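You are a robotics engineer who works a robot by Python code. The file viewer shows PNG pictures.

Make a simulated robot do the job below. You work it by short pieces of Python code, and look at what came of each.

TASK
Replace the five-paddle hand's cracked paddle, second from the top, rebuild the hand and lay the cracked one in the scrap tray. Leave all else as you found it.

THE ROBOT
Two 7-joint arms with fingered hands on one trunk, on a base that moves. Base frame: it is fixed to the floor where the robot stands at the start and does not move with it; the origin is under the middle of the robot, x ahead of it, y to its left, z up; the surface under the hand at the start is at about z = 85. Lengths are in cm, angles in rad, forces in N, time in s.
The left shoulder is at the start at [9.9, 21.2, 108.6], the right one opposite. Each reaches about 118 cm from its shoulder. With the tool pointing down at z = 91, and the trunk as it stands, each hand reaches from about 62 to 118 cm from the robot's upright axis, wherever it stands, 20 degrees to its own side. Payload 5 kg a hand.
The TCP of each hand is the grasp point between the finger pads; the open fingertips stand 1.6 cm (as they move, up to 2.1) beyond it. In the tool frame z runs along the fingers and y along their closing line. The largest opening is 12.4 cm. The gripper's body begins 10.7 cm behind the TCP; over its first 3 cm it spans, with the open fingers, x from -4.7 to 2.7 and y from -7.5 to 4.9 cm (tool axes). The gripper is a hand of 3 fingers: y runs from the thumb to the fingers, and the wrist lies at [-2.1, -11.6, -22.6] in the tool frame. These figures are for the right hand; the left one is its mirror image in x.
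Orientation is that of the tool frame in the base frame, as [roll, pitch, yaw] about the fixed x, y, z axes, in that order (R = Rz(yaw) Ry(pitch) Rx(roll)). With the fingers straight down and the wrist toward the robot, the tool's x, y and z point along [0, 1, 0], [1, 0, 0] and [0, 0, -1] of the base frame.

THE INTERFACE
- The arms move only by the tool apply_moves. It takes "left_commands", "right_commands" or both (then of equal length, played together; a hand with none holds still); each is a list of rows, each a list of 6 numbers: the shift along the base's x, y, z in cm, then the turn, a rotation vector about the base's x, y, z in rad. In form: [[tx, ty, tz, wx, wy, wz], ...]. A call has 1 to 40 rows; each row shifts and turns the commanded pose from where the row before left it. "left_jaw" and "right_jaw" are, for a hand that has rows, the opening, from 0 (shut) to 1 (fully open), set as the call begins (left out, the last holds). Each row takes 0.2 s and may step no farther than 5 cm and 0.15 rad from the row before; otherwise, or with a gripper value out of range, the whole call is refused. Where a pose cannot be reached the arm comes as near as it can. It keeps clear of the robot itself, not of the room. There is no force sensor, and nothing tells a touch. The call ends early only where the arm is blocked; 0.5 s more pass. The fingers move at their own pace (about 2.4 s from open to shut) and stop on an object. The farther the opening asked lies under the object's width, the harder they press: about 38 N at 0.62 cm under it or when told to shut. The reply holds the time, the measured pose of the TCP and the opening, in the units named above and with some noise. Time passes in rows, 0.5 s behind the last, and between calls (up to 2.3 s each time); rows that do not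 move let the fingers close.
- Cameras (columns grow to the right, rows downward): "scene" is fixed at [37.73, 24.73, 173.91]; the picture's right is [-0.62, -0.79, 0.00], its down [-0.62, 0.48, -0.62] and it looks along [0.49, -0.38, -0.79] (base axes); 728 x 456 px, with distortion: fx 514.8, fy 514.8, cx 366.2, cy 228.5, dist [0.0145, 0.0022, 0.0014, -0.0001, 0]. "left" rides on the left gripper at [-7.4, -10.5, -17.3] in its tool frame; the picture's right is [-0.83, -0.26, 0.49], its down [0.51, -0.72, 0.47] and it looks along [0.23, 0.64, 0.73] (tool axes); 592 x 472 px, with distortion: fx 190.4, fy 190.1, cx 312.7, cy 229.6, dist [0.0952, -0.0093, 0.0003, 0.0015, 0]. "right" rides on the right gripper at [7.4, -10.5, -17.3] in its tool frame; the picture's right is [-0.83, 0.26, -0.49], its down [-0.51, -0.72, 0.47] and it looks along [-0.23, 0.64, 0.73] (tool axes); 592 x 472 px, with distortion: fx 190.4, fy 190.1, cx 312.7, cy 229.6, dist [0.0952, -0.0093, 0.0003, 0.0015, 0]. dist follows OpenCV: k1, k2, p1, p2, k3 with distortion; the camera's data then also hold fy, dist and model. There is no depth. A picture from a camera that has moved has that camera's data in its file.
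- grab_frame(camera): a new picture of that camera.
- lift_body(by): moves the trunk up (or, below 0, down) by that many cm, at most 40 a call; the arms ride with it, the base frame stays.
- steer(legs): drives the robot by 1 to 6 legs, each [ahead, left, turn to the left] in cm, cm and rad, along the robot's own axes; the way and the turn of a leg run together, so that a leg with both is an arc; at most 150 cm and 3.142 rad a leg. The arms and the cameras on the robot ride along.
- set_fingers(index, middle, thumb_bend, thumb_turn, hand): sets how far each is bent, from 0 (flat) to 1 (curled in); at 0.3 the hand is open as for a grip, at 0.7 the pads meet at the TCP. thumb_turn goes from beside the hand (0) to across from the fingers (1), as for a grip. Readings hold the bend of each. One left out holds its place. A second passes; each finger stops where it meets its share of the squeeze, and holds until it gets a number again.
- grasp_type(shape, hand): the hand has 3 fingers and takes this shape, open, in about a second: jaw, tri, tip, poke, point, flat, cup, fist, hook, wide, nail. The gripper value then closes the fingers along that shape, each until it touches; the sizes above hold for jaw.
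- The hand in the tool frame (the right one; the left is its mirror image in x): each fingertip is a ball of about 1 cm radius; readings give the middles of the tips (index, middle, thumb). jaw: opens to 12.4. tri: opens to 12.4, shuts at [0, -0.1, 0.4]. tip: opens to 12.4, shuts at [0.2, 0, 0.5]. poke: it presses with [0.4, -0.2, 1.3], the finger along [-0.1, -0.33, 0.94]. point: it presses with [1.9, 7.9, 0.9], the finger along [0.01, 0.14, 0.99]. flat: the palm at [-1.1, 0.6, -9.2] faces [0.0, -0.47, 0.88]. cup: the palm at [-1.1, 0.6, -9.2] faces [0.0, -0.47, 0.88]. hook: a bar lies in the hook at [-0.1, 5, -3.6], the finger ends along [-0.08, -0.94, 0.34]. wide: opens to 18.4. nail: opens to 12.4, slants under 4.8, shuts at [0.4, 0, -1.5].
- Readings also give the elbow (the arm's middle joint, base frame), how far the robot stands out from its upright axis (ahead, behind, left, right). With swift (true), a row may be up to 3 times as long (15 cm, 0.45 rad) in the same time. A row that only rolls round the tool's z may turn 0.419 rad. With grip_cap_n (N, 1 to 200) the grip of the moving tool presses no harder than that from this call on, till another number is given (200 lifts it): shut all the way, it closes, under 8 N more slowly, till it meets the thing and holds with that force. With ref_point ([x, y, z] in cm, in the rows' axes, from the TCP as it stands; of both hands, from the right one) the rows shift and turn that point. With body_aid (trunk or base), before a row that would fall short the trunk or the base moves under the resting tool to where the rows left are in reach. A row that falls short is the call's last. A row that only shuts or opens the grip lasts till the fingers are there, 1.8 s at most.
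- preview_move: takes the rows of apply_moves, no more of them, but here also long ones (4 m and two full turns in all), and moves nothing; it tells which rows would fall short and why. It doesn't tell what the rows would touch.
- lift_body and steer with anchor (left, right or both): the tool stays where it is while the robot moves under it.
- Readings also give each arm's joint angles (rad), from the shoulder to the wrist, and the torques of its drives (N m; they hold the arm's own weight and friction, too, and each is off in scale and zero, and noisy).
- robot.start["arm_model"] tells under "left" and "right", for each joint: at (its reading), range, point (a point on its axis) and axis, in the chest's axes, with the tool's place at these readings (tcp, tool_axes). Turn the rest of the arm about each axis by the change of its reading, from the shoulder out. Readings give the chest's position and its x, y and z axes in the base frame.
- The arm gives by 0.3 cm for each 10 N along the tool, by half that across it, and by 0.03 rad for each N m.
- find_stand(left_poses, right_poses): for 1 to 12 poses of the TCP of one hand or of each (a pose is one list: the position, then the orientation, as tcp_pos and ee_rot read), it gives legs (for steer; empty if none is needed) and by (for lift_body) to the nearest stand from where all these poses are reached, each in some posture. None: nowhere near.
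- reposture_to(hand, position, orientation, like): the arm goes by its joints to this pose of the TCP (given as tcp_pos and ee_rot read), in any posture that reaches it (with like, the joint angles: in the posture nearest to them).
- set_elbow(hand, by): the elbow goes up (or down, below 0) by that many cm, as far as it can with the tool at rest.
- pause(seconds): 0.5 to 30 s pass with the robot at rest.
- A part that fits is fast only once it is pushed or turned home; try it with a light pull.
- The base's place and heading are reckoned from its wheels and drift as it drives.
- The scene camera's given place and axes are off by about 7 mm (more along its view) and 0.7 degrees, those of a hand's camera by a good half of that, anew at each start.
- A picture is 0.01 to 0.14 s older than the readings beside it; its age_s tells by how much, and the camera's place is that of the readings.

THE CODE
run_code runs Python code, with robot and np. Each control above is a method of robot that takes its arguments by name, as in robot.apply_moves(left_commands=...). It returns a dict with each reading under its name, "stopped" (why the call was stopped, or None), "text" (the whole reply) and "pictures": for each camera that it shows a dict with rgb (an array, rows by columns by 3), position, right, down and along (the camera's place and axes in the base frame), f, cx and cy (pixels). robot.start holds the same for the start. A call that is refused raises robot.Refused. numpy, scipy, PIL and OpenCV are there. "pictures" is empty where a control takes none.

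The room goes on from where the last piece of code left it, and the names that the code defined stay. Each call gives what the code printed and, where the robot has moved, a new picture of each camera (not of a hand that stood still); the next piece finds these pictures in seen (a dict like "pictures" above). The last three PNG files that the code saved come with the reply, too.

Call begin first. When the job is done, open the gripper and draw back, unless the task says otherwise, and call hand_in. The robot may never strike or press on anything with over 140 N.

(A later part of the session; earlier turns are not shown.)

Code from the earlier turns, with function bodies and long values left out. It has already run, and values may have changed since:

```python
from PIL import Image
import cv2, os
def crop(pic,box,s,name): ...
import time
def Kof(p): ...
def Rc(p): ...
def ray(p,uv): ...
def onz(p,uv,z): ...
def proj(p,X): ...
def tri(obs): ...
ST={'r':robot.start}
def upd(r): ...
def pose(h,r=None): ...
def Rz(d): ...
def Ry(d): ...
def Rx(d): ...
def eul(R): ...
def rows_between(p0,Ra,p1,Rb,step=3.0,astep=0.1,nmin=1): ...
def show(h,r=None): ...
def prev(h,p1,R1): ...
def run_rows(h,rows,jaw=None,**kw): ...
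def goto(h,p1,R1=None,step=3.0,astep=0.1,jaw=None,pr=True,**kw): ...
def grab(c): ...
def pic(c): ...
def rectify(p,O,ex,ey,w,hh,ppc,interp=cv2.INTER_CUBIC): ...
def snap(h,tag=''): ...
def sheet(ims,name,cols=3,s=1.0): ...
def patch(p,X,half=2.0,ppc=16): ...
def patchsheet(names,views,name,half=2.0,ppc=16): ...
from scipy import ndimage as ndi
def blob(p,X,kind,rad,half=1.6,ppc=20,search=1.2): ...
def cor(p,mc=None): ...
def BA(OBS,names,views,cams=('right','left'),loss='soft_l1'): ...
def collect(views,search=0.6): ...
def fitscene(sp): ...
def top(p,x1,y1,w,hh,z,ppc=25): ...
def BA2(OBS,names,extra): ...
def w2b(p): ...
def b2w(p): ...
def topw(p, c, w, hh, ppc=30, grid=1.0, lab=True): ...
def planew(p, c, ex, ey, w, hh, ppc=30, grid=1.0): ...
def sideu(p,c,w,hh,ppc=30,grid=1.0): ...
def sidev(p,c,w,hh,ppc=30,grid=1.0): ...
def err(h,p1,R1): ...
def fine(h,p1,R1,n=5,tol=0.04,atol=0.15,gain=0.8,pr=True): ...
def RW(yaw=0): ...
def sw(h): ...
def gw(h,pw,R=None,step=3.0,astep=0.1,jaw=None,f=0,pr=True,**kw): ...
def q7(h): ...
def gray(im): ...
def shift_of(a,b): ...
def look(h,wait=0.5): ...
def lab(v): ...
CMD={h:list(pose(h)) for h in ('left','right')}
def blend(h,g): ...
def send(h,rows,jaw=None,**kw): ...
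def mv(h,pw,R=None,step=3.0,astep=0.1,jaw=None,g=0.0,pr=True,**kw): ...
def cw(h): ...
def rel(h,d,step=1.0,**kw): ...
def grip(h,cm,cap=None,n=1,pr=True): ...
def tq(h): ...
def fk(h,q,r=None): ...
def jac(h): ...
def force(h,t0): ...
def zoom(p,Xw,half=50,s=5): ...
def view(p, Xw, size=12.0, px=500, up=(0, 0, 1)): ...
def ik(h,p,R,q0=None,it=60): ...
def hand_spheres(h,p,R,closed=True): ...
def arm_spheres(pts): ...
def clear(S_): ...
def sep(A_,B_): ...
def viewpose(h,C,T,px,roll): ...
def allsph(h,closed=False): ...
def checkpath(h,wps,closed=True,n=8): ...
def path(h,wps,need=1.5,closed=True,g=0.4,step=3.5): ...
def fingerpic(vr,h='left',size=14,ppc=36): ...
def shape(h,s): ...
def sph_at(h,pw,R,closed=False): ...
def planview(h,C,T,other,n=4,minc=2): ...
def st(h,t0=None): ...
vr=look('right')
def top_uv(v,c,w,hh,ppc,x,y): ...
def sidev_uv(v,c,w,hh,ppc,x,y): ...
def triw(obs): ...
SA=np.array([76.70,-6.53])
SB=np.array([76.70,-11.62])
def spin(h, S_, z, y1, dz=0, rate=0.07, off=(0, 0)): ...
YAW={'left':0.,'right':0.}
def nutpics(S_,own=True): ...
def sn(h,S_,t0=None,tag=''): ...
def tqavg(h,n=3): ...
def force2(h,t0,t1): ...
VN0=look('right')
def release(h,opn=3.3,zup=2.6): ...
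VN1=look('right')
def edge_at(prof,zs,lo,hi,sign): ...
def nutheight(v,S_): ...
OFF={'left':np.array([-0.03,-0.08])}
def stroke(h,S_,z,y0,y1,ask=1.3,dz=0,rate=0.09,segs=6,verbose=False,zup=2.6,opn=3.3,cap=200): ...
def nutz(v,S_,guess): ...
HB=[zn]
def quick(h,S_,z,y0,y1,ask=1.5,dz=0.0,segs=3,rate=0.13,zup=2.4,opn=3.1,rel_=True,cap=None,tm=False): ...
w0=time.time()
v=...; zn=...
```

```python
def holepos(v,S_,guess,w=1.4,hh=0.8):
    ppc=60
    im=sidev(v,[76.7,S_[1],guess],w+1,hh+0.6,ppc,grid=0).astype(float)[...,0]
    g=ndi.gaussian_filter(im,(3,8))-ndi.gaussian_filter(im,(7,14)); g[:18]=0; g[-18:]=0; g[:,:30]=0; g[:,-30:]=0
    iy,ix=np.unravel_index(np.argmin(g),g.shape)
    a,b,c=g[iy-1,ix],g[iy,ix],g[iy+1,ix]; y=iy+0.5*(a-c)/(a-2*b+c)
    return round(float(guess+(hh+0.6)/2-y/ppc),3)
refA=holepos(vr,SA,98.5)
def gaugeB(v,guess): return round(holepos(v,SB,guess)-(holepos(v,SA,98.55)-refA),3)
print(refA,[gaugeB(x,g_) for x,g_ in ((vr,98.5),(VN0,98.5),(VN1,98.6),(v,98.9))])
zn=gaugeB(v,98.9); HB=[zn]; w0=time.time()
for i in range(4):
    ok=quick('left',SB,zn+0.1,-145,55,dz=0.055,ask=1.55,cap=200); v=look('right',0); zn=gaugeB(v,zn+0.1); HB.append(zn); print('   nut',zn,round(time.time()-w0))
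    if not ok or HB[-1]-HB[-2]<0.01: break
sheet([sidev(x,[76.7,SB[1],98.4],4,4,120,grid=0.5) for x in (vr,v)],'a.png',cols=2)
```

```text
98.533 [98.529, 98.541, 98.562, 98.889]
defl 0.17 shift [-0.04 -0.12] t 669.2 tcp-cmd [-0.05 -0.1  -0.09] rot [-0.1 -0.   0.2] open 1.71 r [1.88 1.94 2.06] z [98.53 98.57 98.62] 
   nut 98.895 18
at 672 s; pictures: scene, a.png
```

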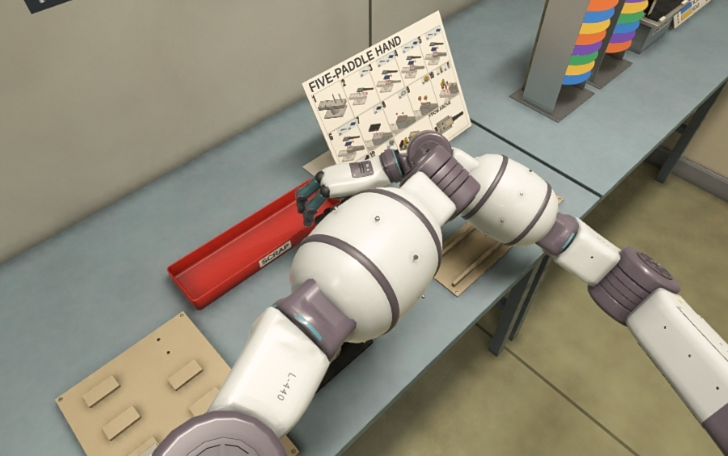

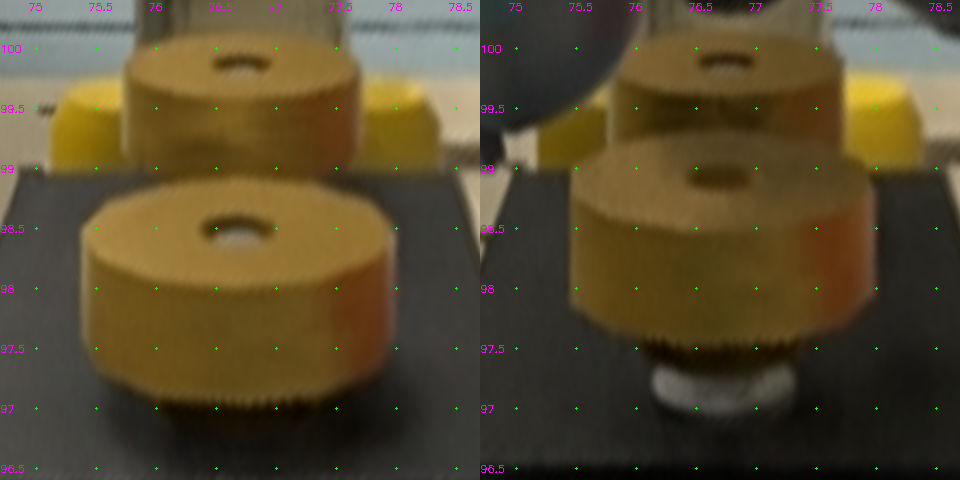

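```python
def turn_to(h,y0,jaw=None):
    if abs(YAW[h]-y0)>0.01:
        n=int(np.ceil(abs(np.radians(y0-YAW[h]))/0.3)); w=np.radians(y0-YAW[h])/n
        send(h,[[0,0,0,0,0,float(w)]]*n,jaw=jaw); YAW[h]=y0
turn_to('left',0,3.1/12.4)
S2=SB+OFF['left']*0.5
mv('left',[*S2,100.6],RW(0),step=1,g=0.5)
mv('left',[*S2,99.2],RW(0),step=0.7,g=0.3)
t0=tq('left')
grip('left',1.55,cap=4); sn('left',SB,t0)
ims=nutpics(SB)
for i in range(2):
    rel('left',[0,0,0.35],pr=False); upd(robot.pause(seconds=0.5)); sn('left',SB,t0); ims+=nutpics(SB)
sheet(ims[0::2]+ims[1::2],'a.png',cols=3)
```

```text
left t 674.1 W [ 76.62 -11.74 100.45] rv [-0.17 -0.09  0.1 ] open 3.17 stop None
left t 675.4 W [ 76.84 -11.64  99.07] rv [-0.17 -0.09  0.1 ] open 3.17 stop None
left t 676.5 W [ 76.83 -11.63  99.08] rv [-0.17 -0.09  0.1 ] open 2.02 stop None
   tips [[-1.22, 2.07, 0.48], [1.16, 1.78, 0.45], [0.06, -2.01, 0.26]] bend [0.64, 0.65, 0.63, 1.0]
 t 676.5 tcp-cmd [ 0.1   0.03 -0.08] rot [-0.1 -0.1  0.1] open 2.02 r [2.53 2.23 1.88] z [98.61 98.63 98.82] [-2.1  2.5  0.2]
 t 678.0 tcp-cmd [-0.09 -0.03 -0.  ] rot [-0.1 -0.1  0.1] open 1.93 r [2.38 1.98 2.07] z [99.04 98.99 99.25] [-1.4  1.8  1.2]
 t 679.6 tcp-cmd [ 0.13 -0.02 -0.03] rot [-0.1 -0.1  0.1] open 1.93 r [2.57 2.17 1.85] z [99.36 99.31 99.57] [-1.2  1.9  0.3]
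at 680 s; pictures: scene, left, a.png
```

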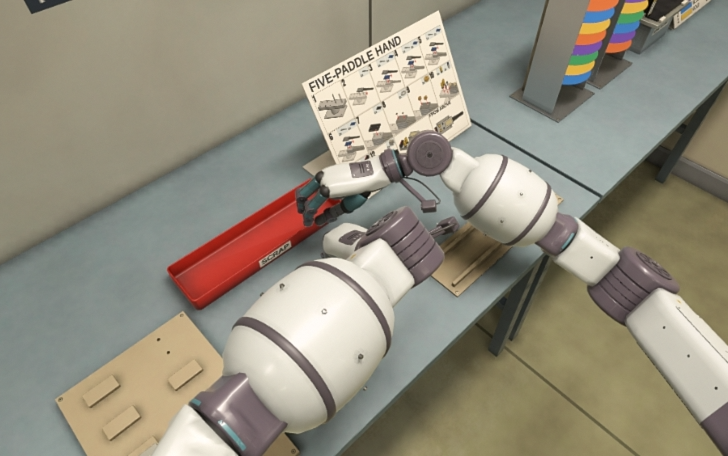

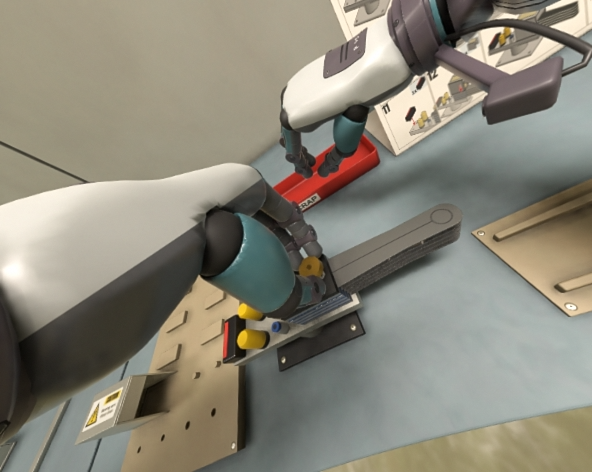

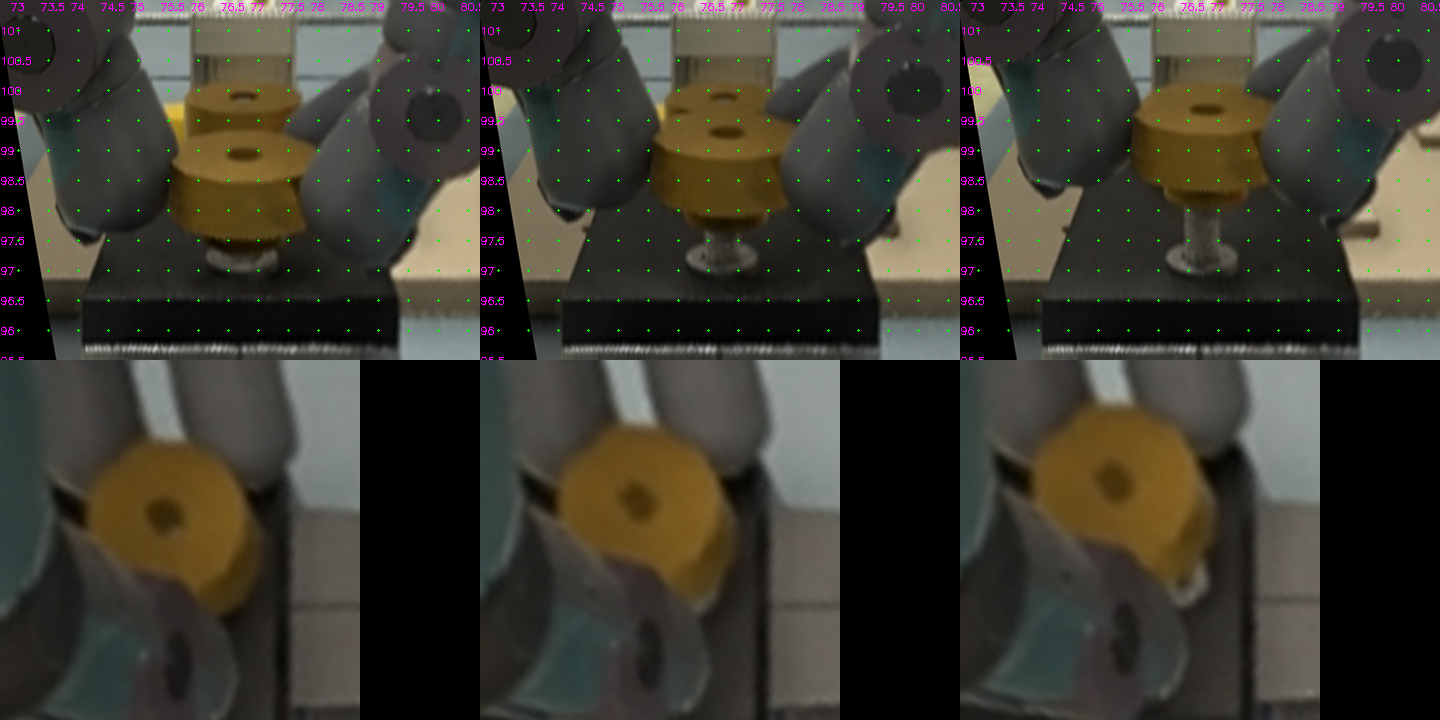

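```python
rel('left',[0,0,1.2],step=0.4,pr=False); upd(robot.pause(seconds=0.5)); ims=nutpics(SB)
rel('left',[0,0,2.5],step=0.8,pr=False); VSTUD=look('right'); ims.append(sidev(VSTUD,[76.7,SB[1],98],4,3,120,grid=0.5)); st('left')
def carry(h,pts,R=None,step=2.5):
    p0,Ra=CMD[h]; rows=[]
    for k,p in enumerate(pts):
        Rb=Ra if R is None else R
        rows+=rows_between(p0,Ra,w2b(p),Rb,step,0.08); p0,Ra=w2b(p),Rb
    return send(h,rows)
NPB=np.array([73.4,19.6]); NPA=np.array([73.4,14.3])
carry('left',[[75,12,102.5],[*NPB,94],[*NPB,90]]); upd(robot.pause(seconds=0.5)); blend('left',0.7); st('left')
mv('left',[*NPB,88.9],step=0.5,g=0.5); t0=tq('left')
for z in (88.5,88.25,88.1):
    mv('left',[*NPB,z],pr=False); upd(robot.pause(seconds=0.5)); st('left',t0)
vl=look('left'); ims.append(topw(vl,[*NPB,87.9],6,6,60,grid=1))
sheet(ims,'a.png',cols=4)
```

```text
t 683.9 tcp [ 76.75 -11.73 103.57] open 1.8 tips [[78.64, -12.9, 103.13], [78.45, -10.56, 103.05], [74.78, -11.87, 103.31]] 
  t 688.4 tcp [73.38 19.65 90.07] open 1.69 tips [[75.26, 18.48, 89.61], [75.08, 20.82, 89.55], [71.34, 19.69, 89.69]] 
left t 690.0 W [73.28 19.63 88.85] rv [ 0.11  0.15 -0.02] open 1.88 stop None
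  t 691.0 tcp [73.42 19.6  88.39] open 1.88 tips [[75.53, 18.4, 87.97], [75.12, 20.78, 87.87], [71.48, 19.63, 88.09]] [-0.3 -0.4  1. ]
  t 691.9 tcp [73.5  19.46 88.2 ] open 1.77 tips [[75.41, 18.25, 87.69], [75.06, 20.63, 87.75], [71.5, 19.34, 87.91]] [ 0.6 -1.5  3.6]
  t 692.9 tcp [73.35 19.53 88.29] open 1.78 tips [[75.26, 18.32, 87.78], [74.92, 20.7, 87.84], [71.46, 19.45, 87.98]] [-3.1 -1.1  7.6]
at 693 s; pictures: scene, left, a.png
```

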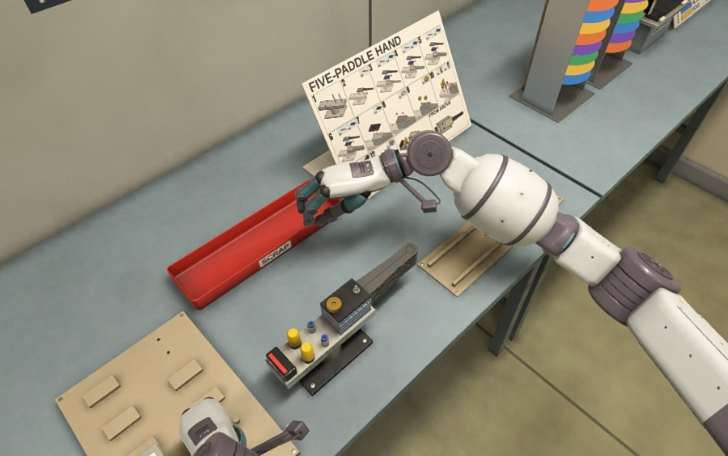

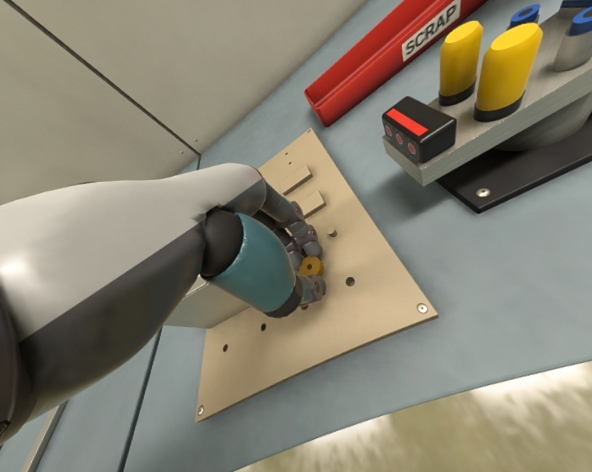

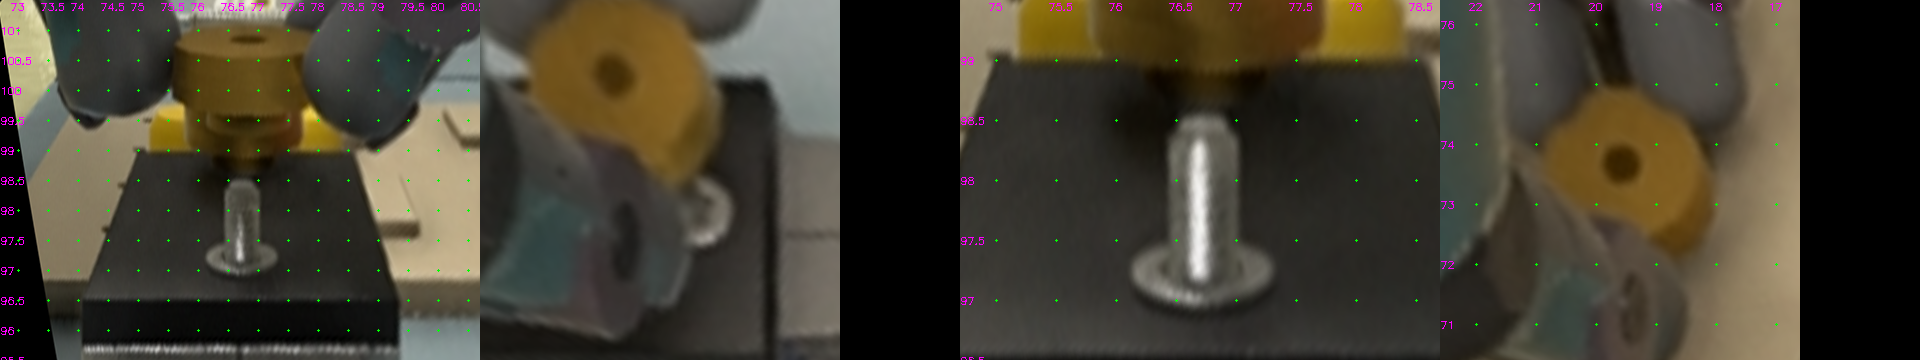

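```python
mv('left',[*NPB,88.27],pr=False)
grip('left',3.1,cap=200); mv('left',[*NPB,92],step=0.8,g=0.3); VNB=look('left')
carry('left',[[75,14,101.5],[*SA,101.5]]); upd(robot.pause(seconds=0.5)); blend('left',0.6); sw('left')
def studtop(v,S_):
    ppc=60; im=sidev(v,[76.7,S_[1],97.3],0.5,1.2,ppc,grid=0).astype(float); return im
VA0=look('right')
w0=time.time()
for i in range(3):
    ok=quick('left',SA,98.8+0.05*i,-145,55,dz=0.055,ask=1.3 if i==0 else 1.55,cap=200,rate=0.08 if i==0 else 0.13,segs=5 if i==0 else 3); v=look('right',0); print('   nut',holepos(v,SA,98.6),round(time.time()-w0))
    if not ok: break
sheet([topw(VNB,[*NPB,87.9],6,6,80,grid=1)]+[sidev(x,[76.7,SA[1],98.0],4,4,120,grid=0.5) for x in (VA0,v)],'a.png',cols=3)
```

```text
left t 695.6 W [73.28 19.48 88.23] rv [ 0.17 -0.09 -0.07] open 3.18 stop None
   tips [[-1.29, 2.45, 0.43], [1.26, 2.43, 0.27], [-0.01, -2.64, 0.42]] bend [0.6, 0.62, 0.6, 1.0]
left t 697.5 W [73.33 19.5  91.91] rv [ 0.    0.15 -0.07] open 3.07 stop None
left t 701.9 W [ 76.79  -6.55 101.51] rv [ 0.    0.15 -0.07] open 3.07 stop None
defl 0.21 shift [ 0.05 -0.3 ] t 719.9 tcp-cmd [ 0.1  -0.16 -0.06] rot [ 0.3 -0.4 -0.2] open 1.68 r [2.   1.58 2.1 ] z [98.38 98.43 98.47] 
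   nut 98.638 46
defl 0.25 shift [-0.13 -0.07] t 735.9 tcp-cmd [ 0.02  0.03 -0.06] rot [ 0.1 -0.3  0. ] open 1.68 r [1.95 1.91 2.24] z [98.44 98.41 98.49] 
   nut 98.69 80
defl 0.16 shift [-0.01 -0.08] t 752.1 tcp-cmd [ 0.11 -0.08 -0.05] rot [-0.2  0.1  0.2] open 1.71 r [2.1  1.93 2.04] z [98.43 98.46 98.61] 
   nut 98.694 111
at 754 s; pictures: scene, left, a.png
```

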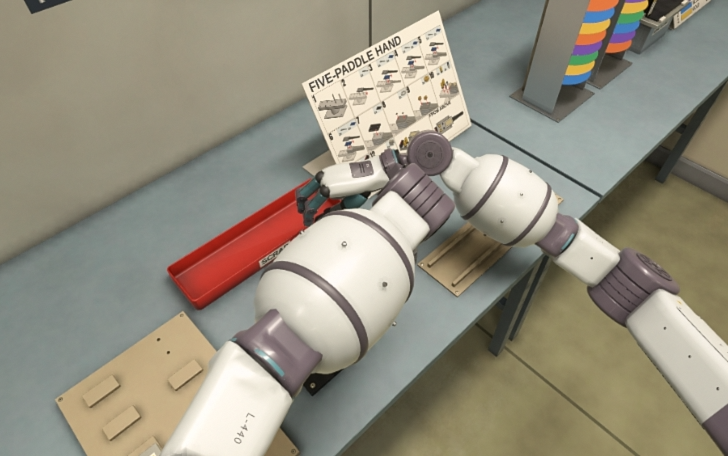

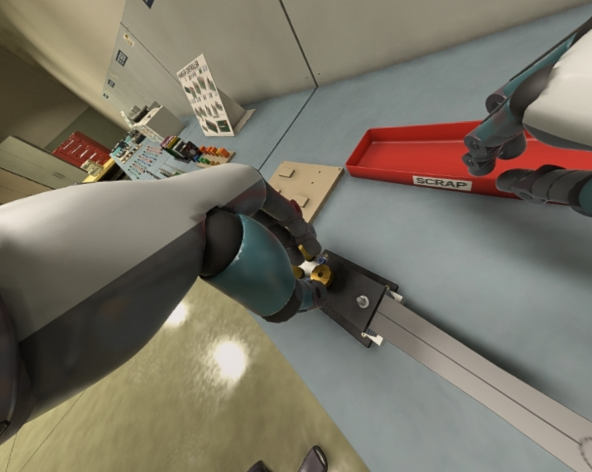

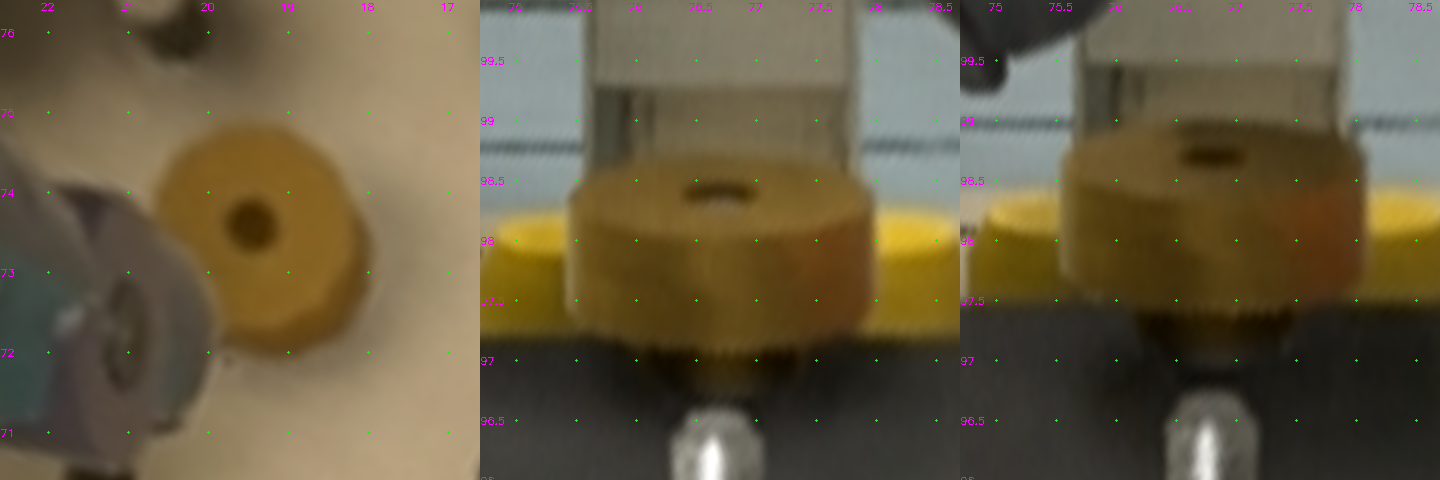

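```python
def studz(v,S_=SB):
    ppc=60; im=sidev(v,[76.72,S_[1],98.5],0.5,1.0,ppc,grid=0).astype(float); zs=99-np.arange(im.shape[0])/ppc
    return edge_at(im[...,2].mean(1),zs,98.2,98.85,1)
def gaugeA(v,guess): return round(holepos(v,SA,guess)-(studz(v)-98.53)*1.25,3)
print(studz(VSTUD),gaugeA(VA0,98.45),gaugeA(v,98.7))
zn=98.68; w0=time.time()
for i in range(6):
    ok=quick('left',SA,min(zn,98.9)+0.2,-145,55,dz=0.055,ask=1.55,cap=200); v=look('right',0); zn+=0.05; print('   nut',gaugeA(v,zn),round(time.time()-w0))
    if not ok: break
sheet([sidev(x,[76.7,SA[1],98.0],4,4,120,grid=0.5) for x in (VA0,v)],'a.png',cols=3)
```

```text
98.52754568214215 98.632 98.723
defl 0.21 shift [-0.01 -0.19] t 768.2 tcp-cmd [ 0.08  0.02 -0.1 ] rot [-0.1 -0.3 -0.2] open 1.73 r [1.98 1.85 1.99] z [98.49 98.47 98.59] 
   nut 98.778 30
defl 0.09 shift [ 0.03 -0.06] t 784.5 tcp-cmd [-0.01 -0.08 -0.14] rot [ 0.1 -0.4  0.2] open 1.61 r [2.05 1.82 2.16] z [98.43 98.39 98.56] 
   nut 98.828 52
defl 0.08 shift [-0.05 -0.04] t 800.7 tcp-cmd [ 0.01  0.   -0.1 ] rot [-0.  -0.5  0.3] open 1.77 r [1.99 1.81 2.05] z [98.55 98.51 98.58] 
   nut 98.889 74
defl 0.18 shift [ 0.03 -0.11] t 818.0 tcp-cmd [ 0.12 -0.07 -0.2 ] rot [-0.3 -0.5  0.2] open 1.7 r [2.01 1.87 2.07] z [98.48 98.42 98.56] 
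   nut 98.948 95
defl 0.29 shift [ 0.04 -0.33] t 834.9 tcp-cmd [ 0.14 -0.26 -0.25] rot [-0.2 -0.3  0.3] open 1.78 r [1.94 1.71 2.16] z [98.49 98.63 98.6 ] 
   nut 99.566 114
defl 0.14 shift [ 0.04 -0.09] t 851.4 tcp-cmd [-0.02 -0.04 -0.29] rot [-0.1 -0.1  0.3] open 1.72 r [2.05 1.81 2.12] z [98.45 98.42 98.57] 
   nut 98.963 130
at 853 s; pictures: scene, a.png
```

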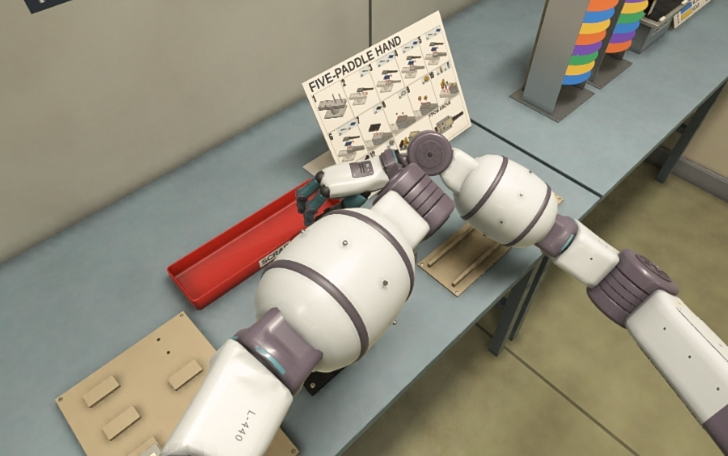

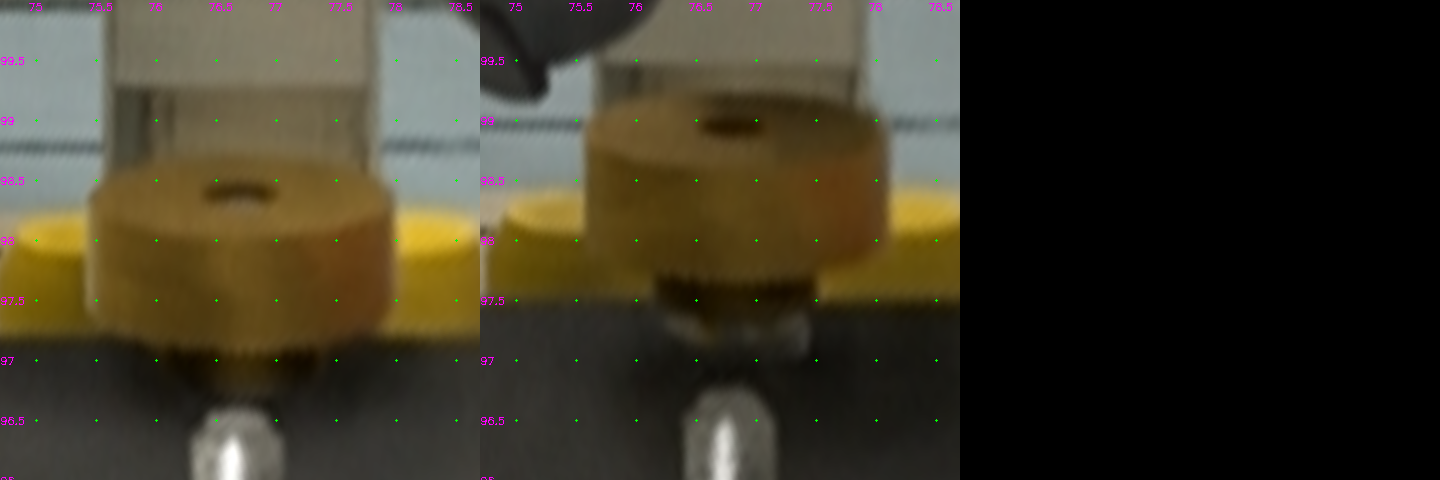

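```python
turn_to('left',0,3.1/12.4)
S2=SA+OFF['left']*0.5
mv('left',[*S2,100.6],RW(0),step=1,g=0.5)
mv('left',[*S2,99.2],RW(0),step=0.7,g=0.3)
t0=tq('left')
grip('left',1.55,cap=4); sn('left',SA,t0)
ims=nutpics(SA)
for i in range(2):
    rel('left',[0,0,0.4],pr=False); upd(robot.pause(seconds=0.5)); sn('left',SA,t0); ims+=nutpics(SA)
sheet(ims[0::2]+ims[1::2],'a.png',cols=3)
```

```text
left t 856.0 W [ 76.68  -6.77 100.48] rv [-0.06 -0.09  0.1 ] open 3.11 stop None
left t 857.3 W [76.66 -6.51 98.99] rv [-0.11 -0.09  0.16] open 3.11 stop None
left t 858.6 W [76.63 -6.51 99.01] rv [-0.11 -0.09  0.16] open 1.81 stop None
   tips [[-1.29, 2.0, 0.52], [1.25, 1.68, 0.36], [0.01, -1.99, 0.33]] bend [0.63, 0.66, 0.64, 1.0]
 t 858.6 tcp-cmd [-0.05  0.04 -0.13] rot [-0.1 -0.1  0.1] open 1.81 r [2.32 2.05 2.06] z [98.5  98.65 98.68] [-2.2  1.3  0.6]
 t 860.2 tcp-cmd [ 0.06  0.07 -0.02] rot [-0.1 -0.1  0.1] open 1.73 r [2.41 2.1  1.82] z [99.02 99.07 99.2 ] [ 1.3  0.8 -0.2]
 t 861.7 tcp-cmd [-0.05  0.15 -0.19] rot [-0.1 -0.1  0.1] open 1.8 r [2.11 2.07 2.06] z [99.26 99.27 99.43] [-0.   0.6  0. ]
at 862 s; pictures: scene, left, a.png
```

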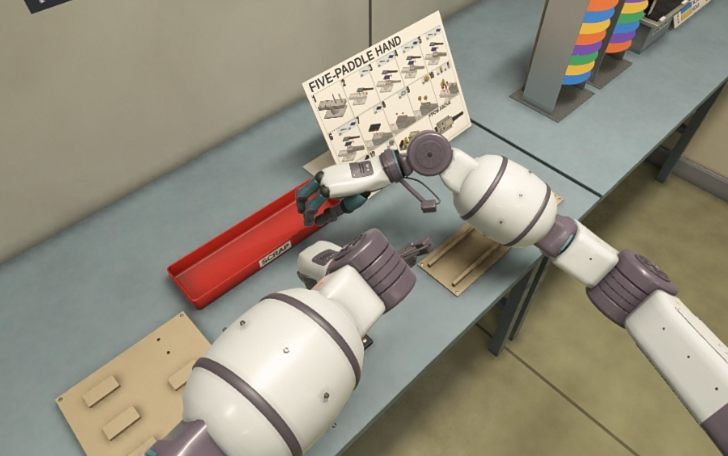

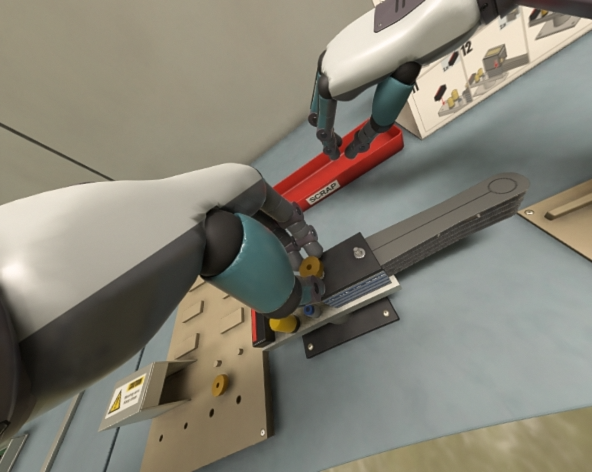

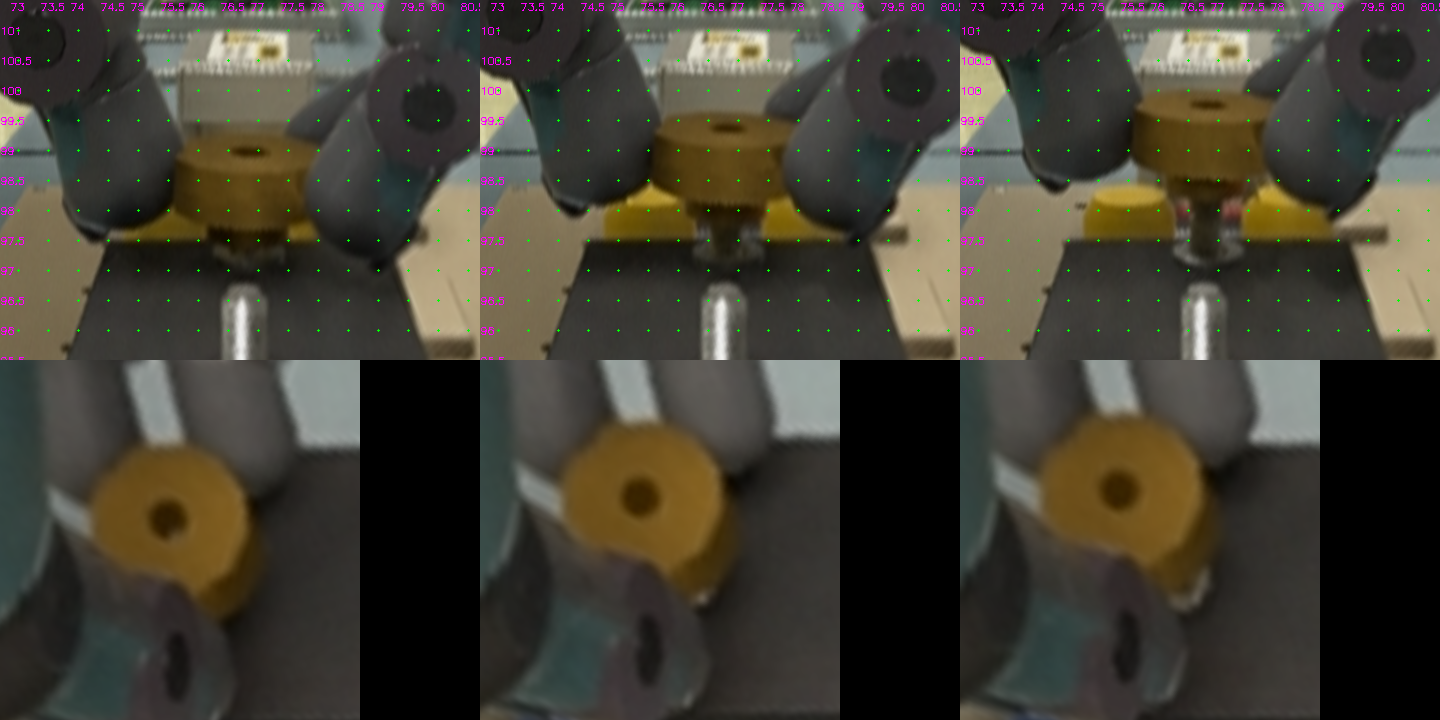

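```python
rel('left',[0,0,1.2],step=0.4,pr=False); rel('left',[0,0,2.0],step=0.8,pr=False)
carry('left',[[74,12,102.5],[*NPA,97],[*NPA,90]]); upd(robot.pause(seconds=0.5)); blend('left',0.7); st('left')
mv('left',[*NPA,88.9],step=0.5,g=0.5); t0=tq('left')
for z in (88.55,88.35,88.2,88.1):
    mv('left',[*NPA,z],pr=False); upd(robot.pause(seconds=0.5)); st('left',t0)
    if force('left',t0)[2]>3: break
grip('left',3.1,cap=200); mv('left',[*NPA,93],step=0.8,g=0.3); VNA=look('left')
carry('left',[[74,12,103],[80,0,104.5]]); mv('left',[80,0,104.5],RW(35),g=0.5); YAW['left']=35; vb2=look('left'); vr=look('right')
sheet([topw(VNA,[73.4,17,87.9],12,7,50,grid=1),topw(vb2,[76.7,-9.1,97.1],10,7,70,grid=1),sidev(vr,[76.7,SB[1],97.5],7,6,80,grid=0.5)],'a.png',cols=3)
```

```text
t 868.3 tcp [73.53 14.21 89.77] open 1.66 tips [[75.4, 12.92, 89.29], [75.13, 15.43, 89.17], [71.64, 14.14, 89.41]] 
left t 869.7 W [73.32 14.54 88.94] rv [0.11 0.15 0.16] open 1.66 stop None
  t 870.9 tcp [73.43 14.44 88.61] open 1.66 tips [[75.29, 13.15, 88.14], [75.03, 15.66, 88.01], [71.54, 14.38, 88.24]] [ 1.3 -2.1 -1.3]
  t 871.8 tcp [73.43 14.29 88.3 ] open 1.66 tips [[75.29, 13.0, 87.83], [75.03, 15.51, 87.7], [71.54, 14.23, 87.93]] [-0.1 -0.8 -0.7]
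  t 873.0 tcp [73.48 14.27 88.13] open 1.74 tips [[75.34, 12.98, 87.66], [75.11, 15.57, 87.72], [71.47, 14.14, 87.79]] [-2.1 -0.6  1. ]
  t 873.7 tcp [73.47 14.26 88.11] open 1.78 tips [[75.34, 12.98, 87.63], [75.09, 15.57, 87.7], [71.62, 14.16, 87.85]] [-2.2  0.   2.1]
left t 875.2 W [73.3  14.25 88.36] rv [ 0.17 -0.03  0.16] open 3.19 stop None
   tips [[-1.31, 2.48, 0.54], [1.18, 2.35, 0.31], [-0.02, -2.69, 0.44]] bend [0.6, 0.63, 0.6, 1.0]
left t 877.6 W [73.5  14.14 93.  ] rv [0.11 0.09 0.04] open 3.19 stop None
left t 883.4 W [ 80.05  -0.   104.56] rv [-0.33 -0.32 35.05] open 3.19 stop None
at 884 s; pictures: scene, left
```

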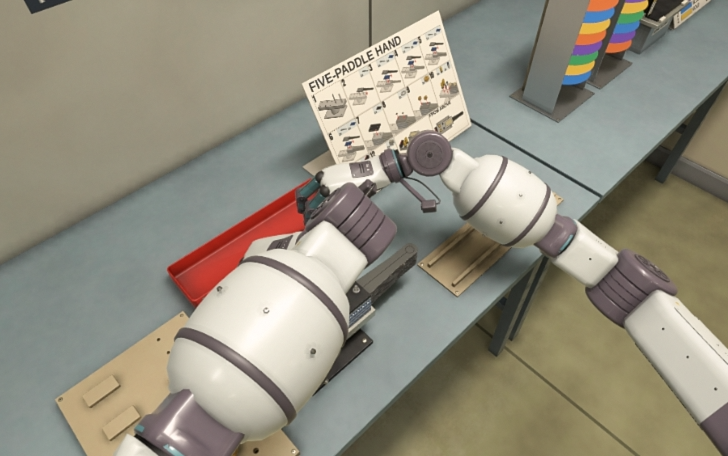

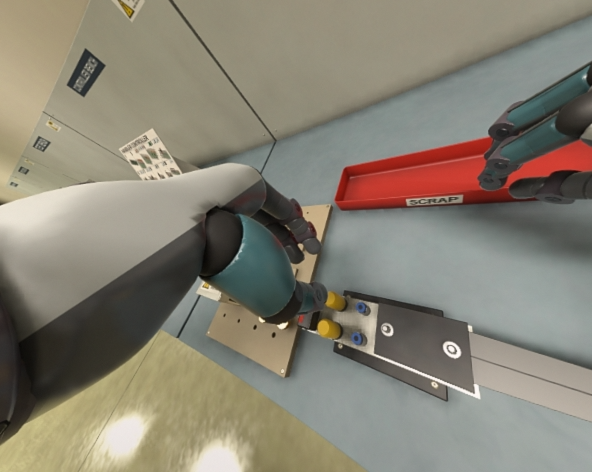

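```python
sheet([topw(VNA,[73.4,17,87.9],12,7,50,grid=1),topw(vb2,[76.7,-9.1,97.1],10,7,70,grid=1),sidev(vr,[76.7,SB[1],97.5],7,6,80,grid=0.5)],'b.png',cols=3)
```

```text
at 884 s; pictures: none, as the robot has not moved
```

```python
print(os.getcwd()); print([(f,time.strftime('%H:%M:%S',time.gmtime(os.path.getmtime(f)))) for f in os.listdir('.') if f.endswith('.png')][:20]); print(sheet, Image)
```

```text
/workdir/runs/start0
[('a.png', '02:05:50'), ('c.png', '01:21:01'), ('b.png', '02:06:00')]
at 884 s; pictures: none, as the robot has not moved
```

View /workdir/runs/start0/b.png

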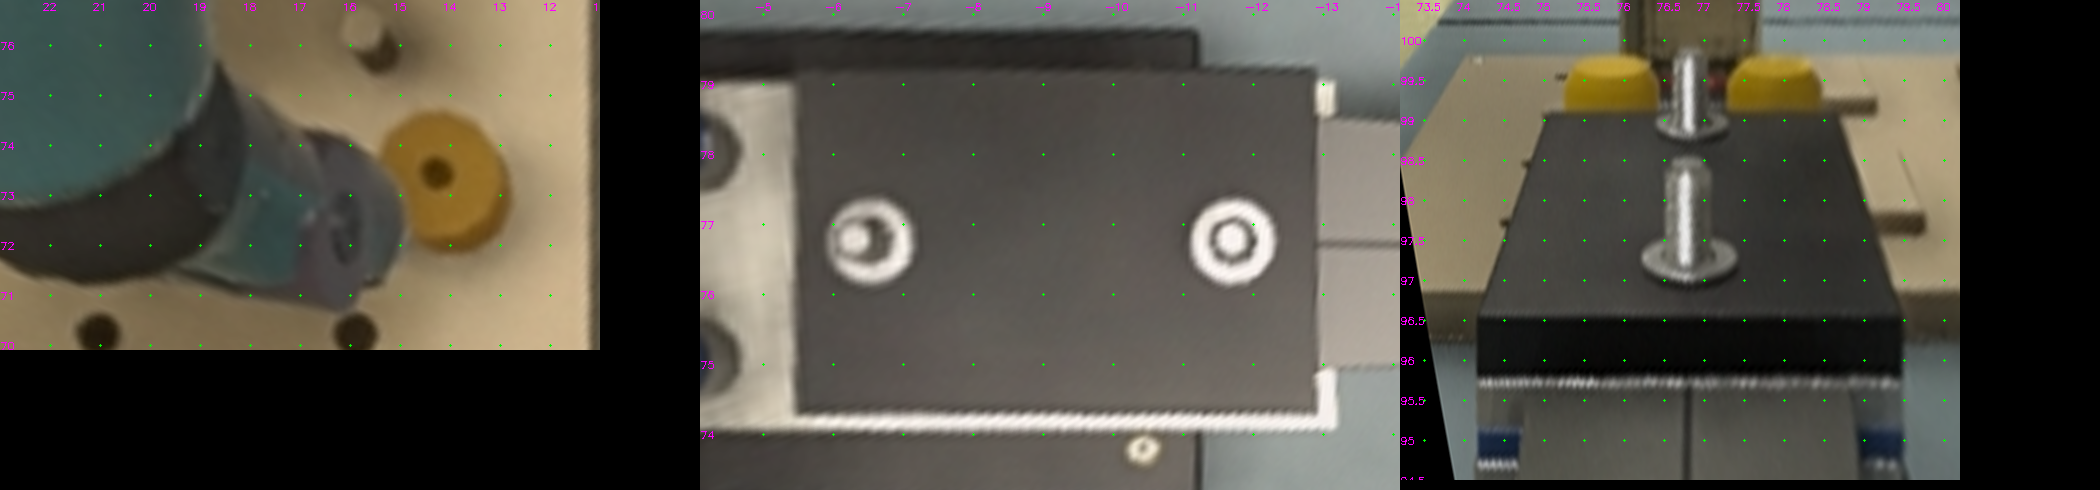

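```python
SM=(SA+SB)/2
grip('left',6.2,cap=200,pr=False)
mv('left',[*SM,102],RW(0),g=0.5); YAW['left']=0
mv('left',[*SM,99.5],RW(0),step=1,g=0.4)
mv('left',[*SM,97.3],RW(0),step=0.8,g=0.3)
t0=tq('left')
def stackpics(z=97.5,own='left',obs='right',vv=None):
    vo=look(obs); vl=look(own,0)
    return [sidev(vo,[76.7,SM[1] if vv is None else vv,z],10,7,56,grid=0.5),topw(vl,[76.7,-10,z-0.5],7,7,56,grid=1)]
ims=stackpics()
grip('left',4.45,cap=6); upd(robot.pause(seconds=0.5)); st('left',t0)
ims+=stackpics()
sheet(ims,'a.png',cols=2)
```

```text
left t 888.0 W [ 76.75  -9.13 102.06] rv [ 0.17  0.26 -0.07] open 5.93 stop None
left t 889.6 W [76.6  -9.16 99.5 ] rv [ 0.17  0.26 -0.07] open 5.93 stop None
left t 891.3 W [76.68 -9.02 97.31] rv [-0.34 -0.15  0.04] open 5.93 stop None
left t 893.1 W [76.7  -9.02 97.3 ] rv [-0.34 -0.15  0.04] open 4.66 stop None
   tips [[-1.18, 3.18, 0.47], [1.19, 3.27, 0.41], [-0.05, -3.11, 0.3]] bend [0.56, 0.55, 0.56, 1.0]
  t 893.6 tcp [76.63 -9.17 97.34] open 4.29 tips [[79.71, -10.29, 96.91], [79.81, -7.99, 96.84], [73.55, -9.18, 96.93]] [ 1.7 -1.1  0. ]
at 894 s; pictures: scene, left, a.png
```

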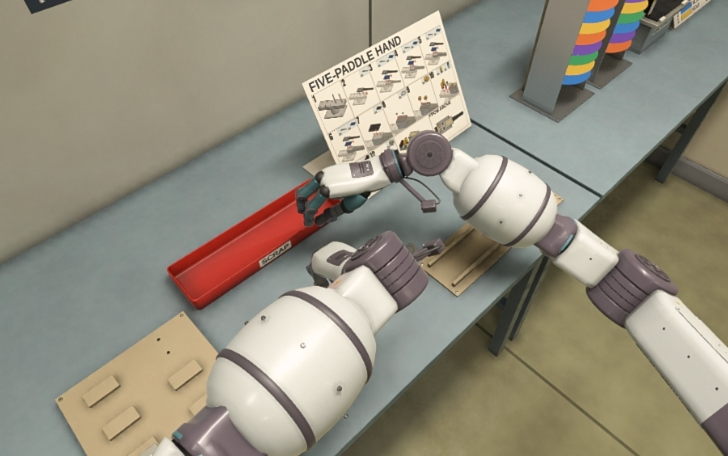

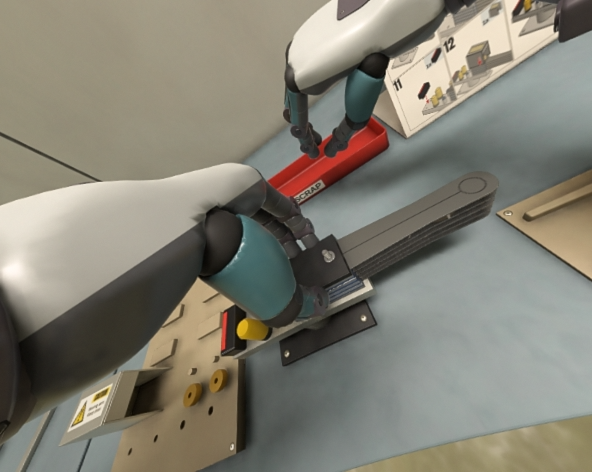

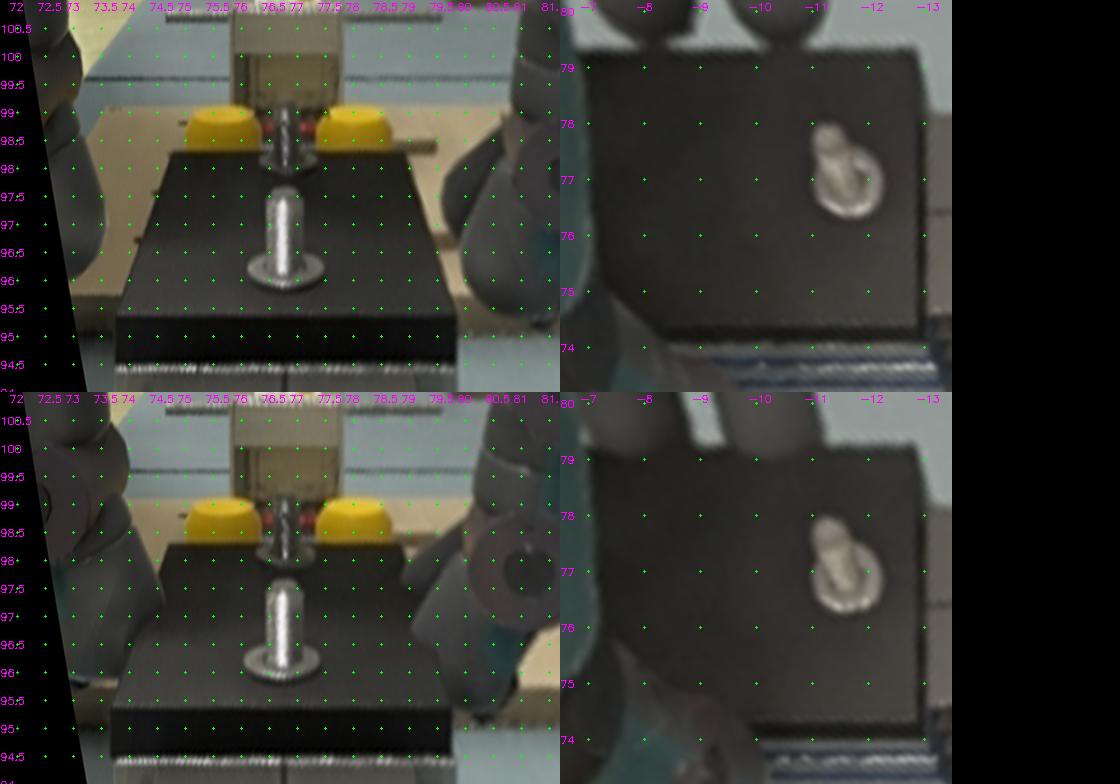

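```python
ims=[]
for i in range(3):
    rel('left',[0,0,0.35],step=0.2,pr=False); ims+=stackpics(vv=SB[1]); st('left',t0)
sheet(ims[0::2]+ims[1::2],'a.png',cols=3)
```

```text
t 895.5 tcp [76.66 -8.97 97.63] open 4.0 tips [[79.62, -10.15, 97.13], [79.84, -7.79, 97.13], [73.62, -8.94, 97.13]] [ 1.7  0.6 -0.2]
  t 896.9 tcp [76.79 -9.06 97.97] open 3.93 tips [[79.75, -10.24, 97.47], [79.81, -7.91, 97.45], [73.75, -9.04, 97.47]] [-0.6  1.1  0.2]
  t 898.3 tcp [76.67 -9.21 98.43] open 4.22 tips [[79.76, -10.34, 97.94], [79.84, -7.96, 97.92], [73.39, -9.15, 98.05]] [-0.8  0.1 -1.4]
at 898 s; pictures: scene, left, a.png
```

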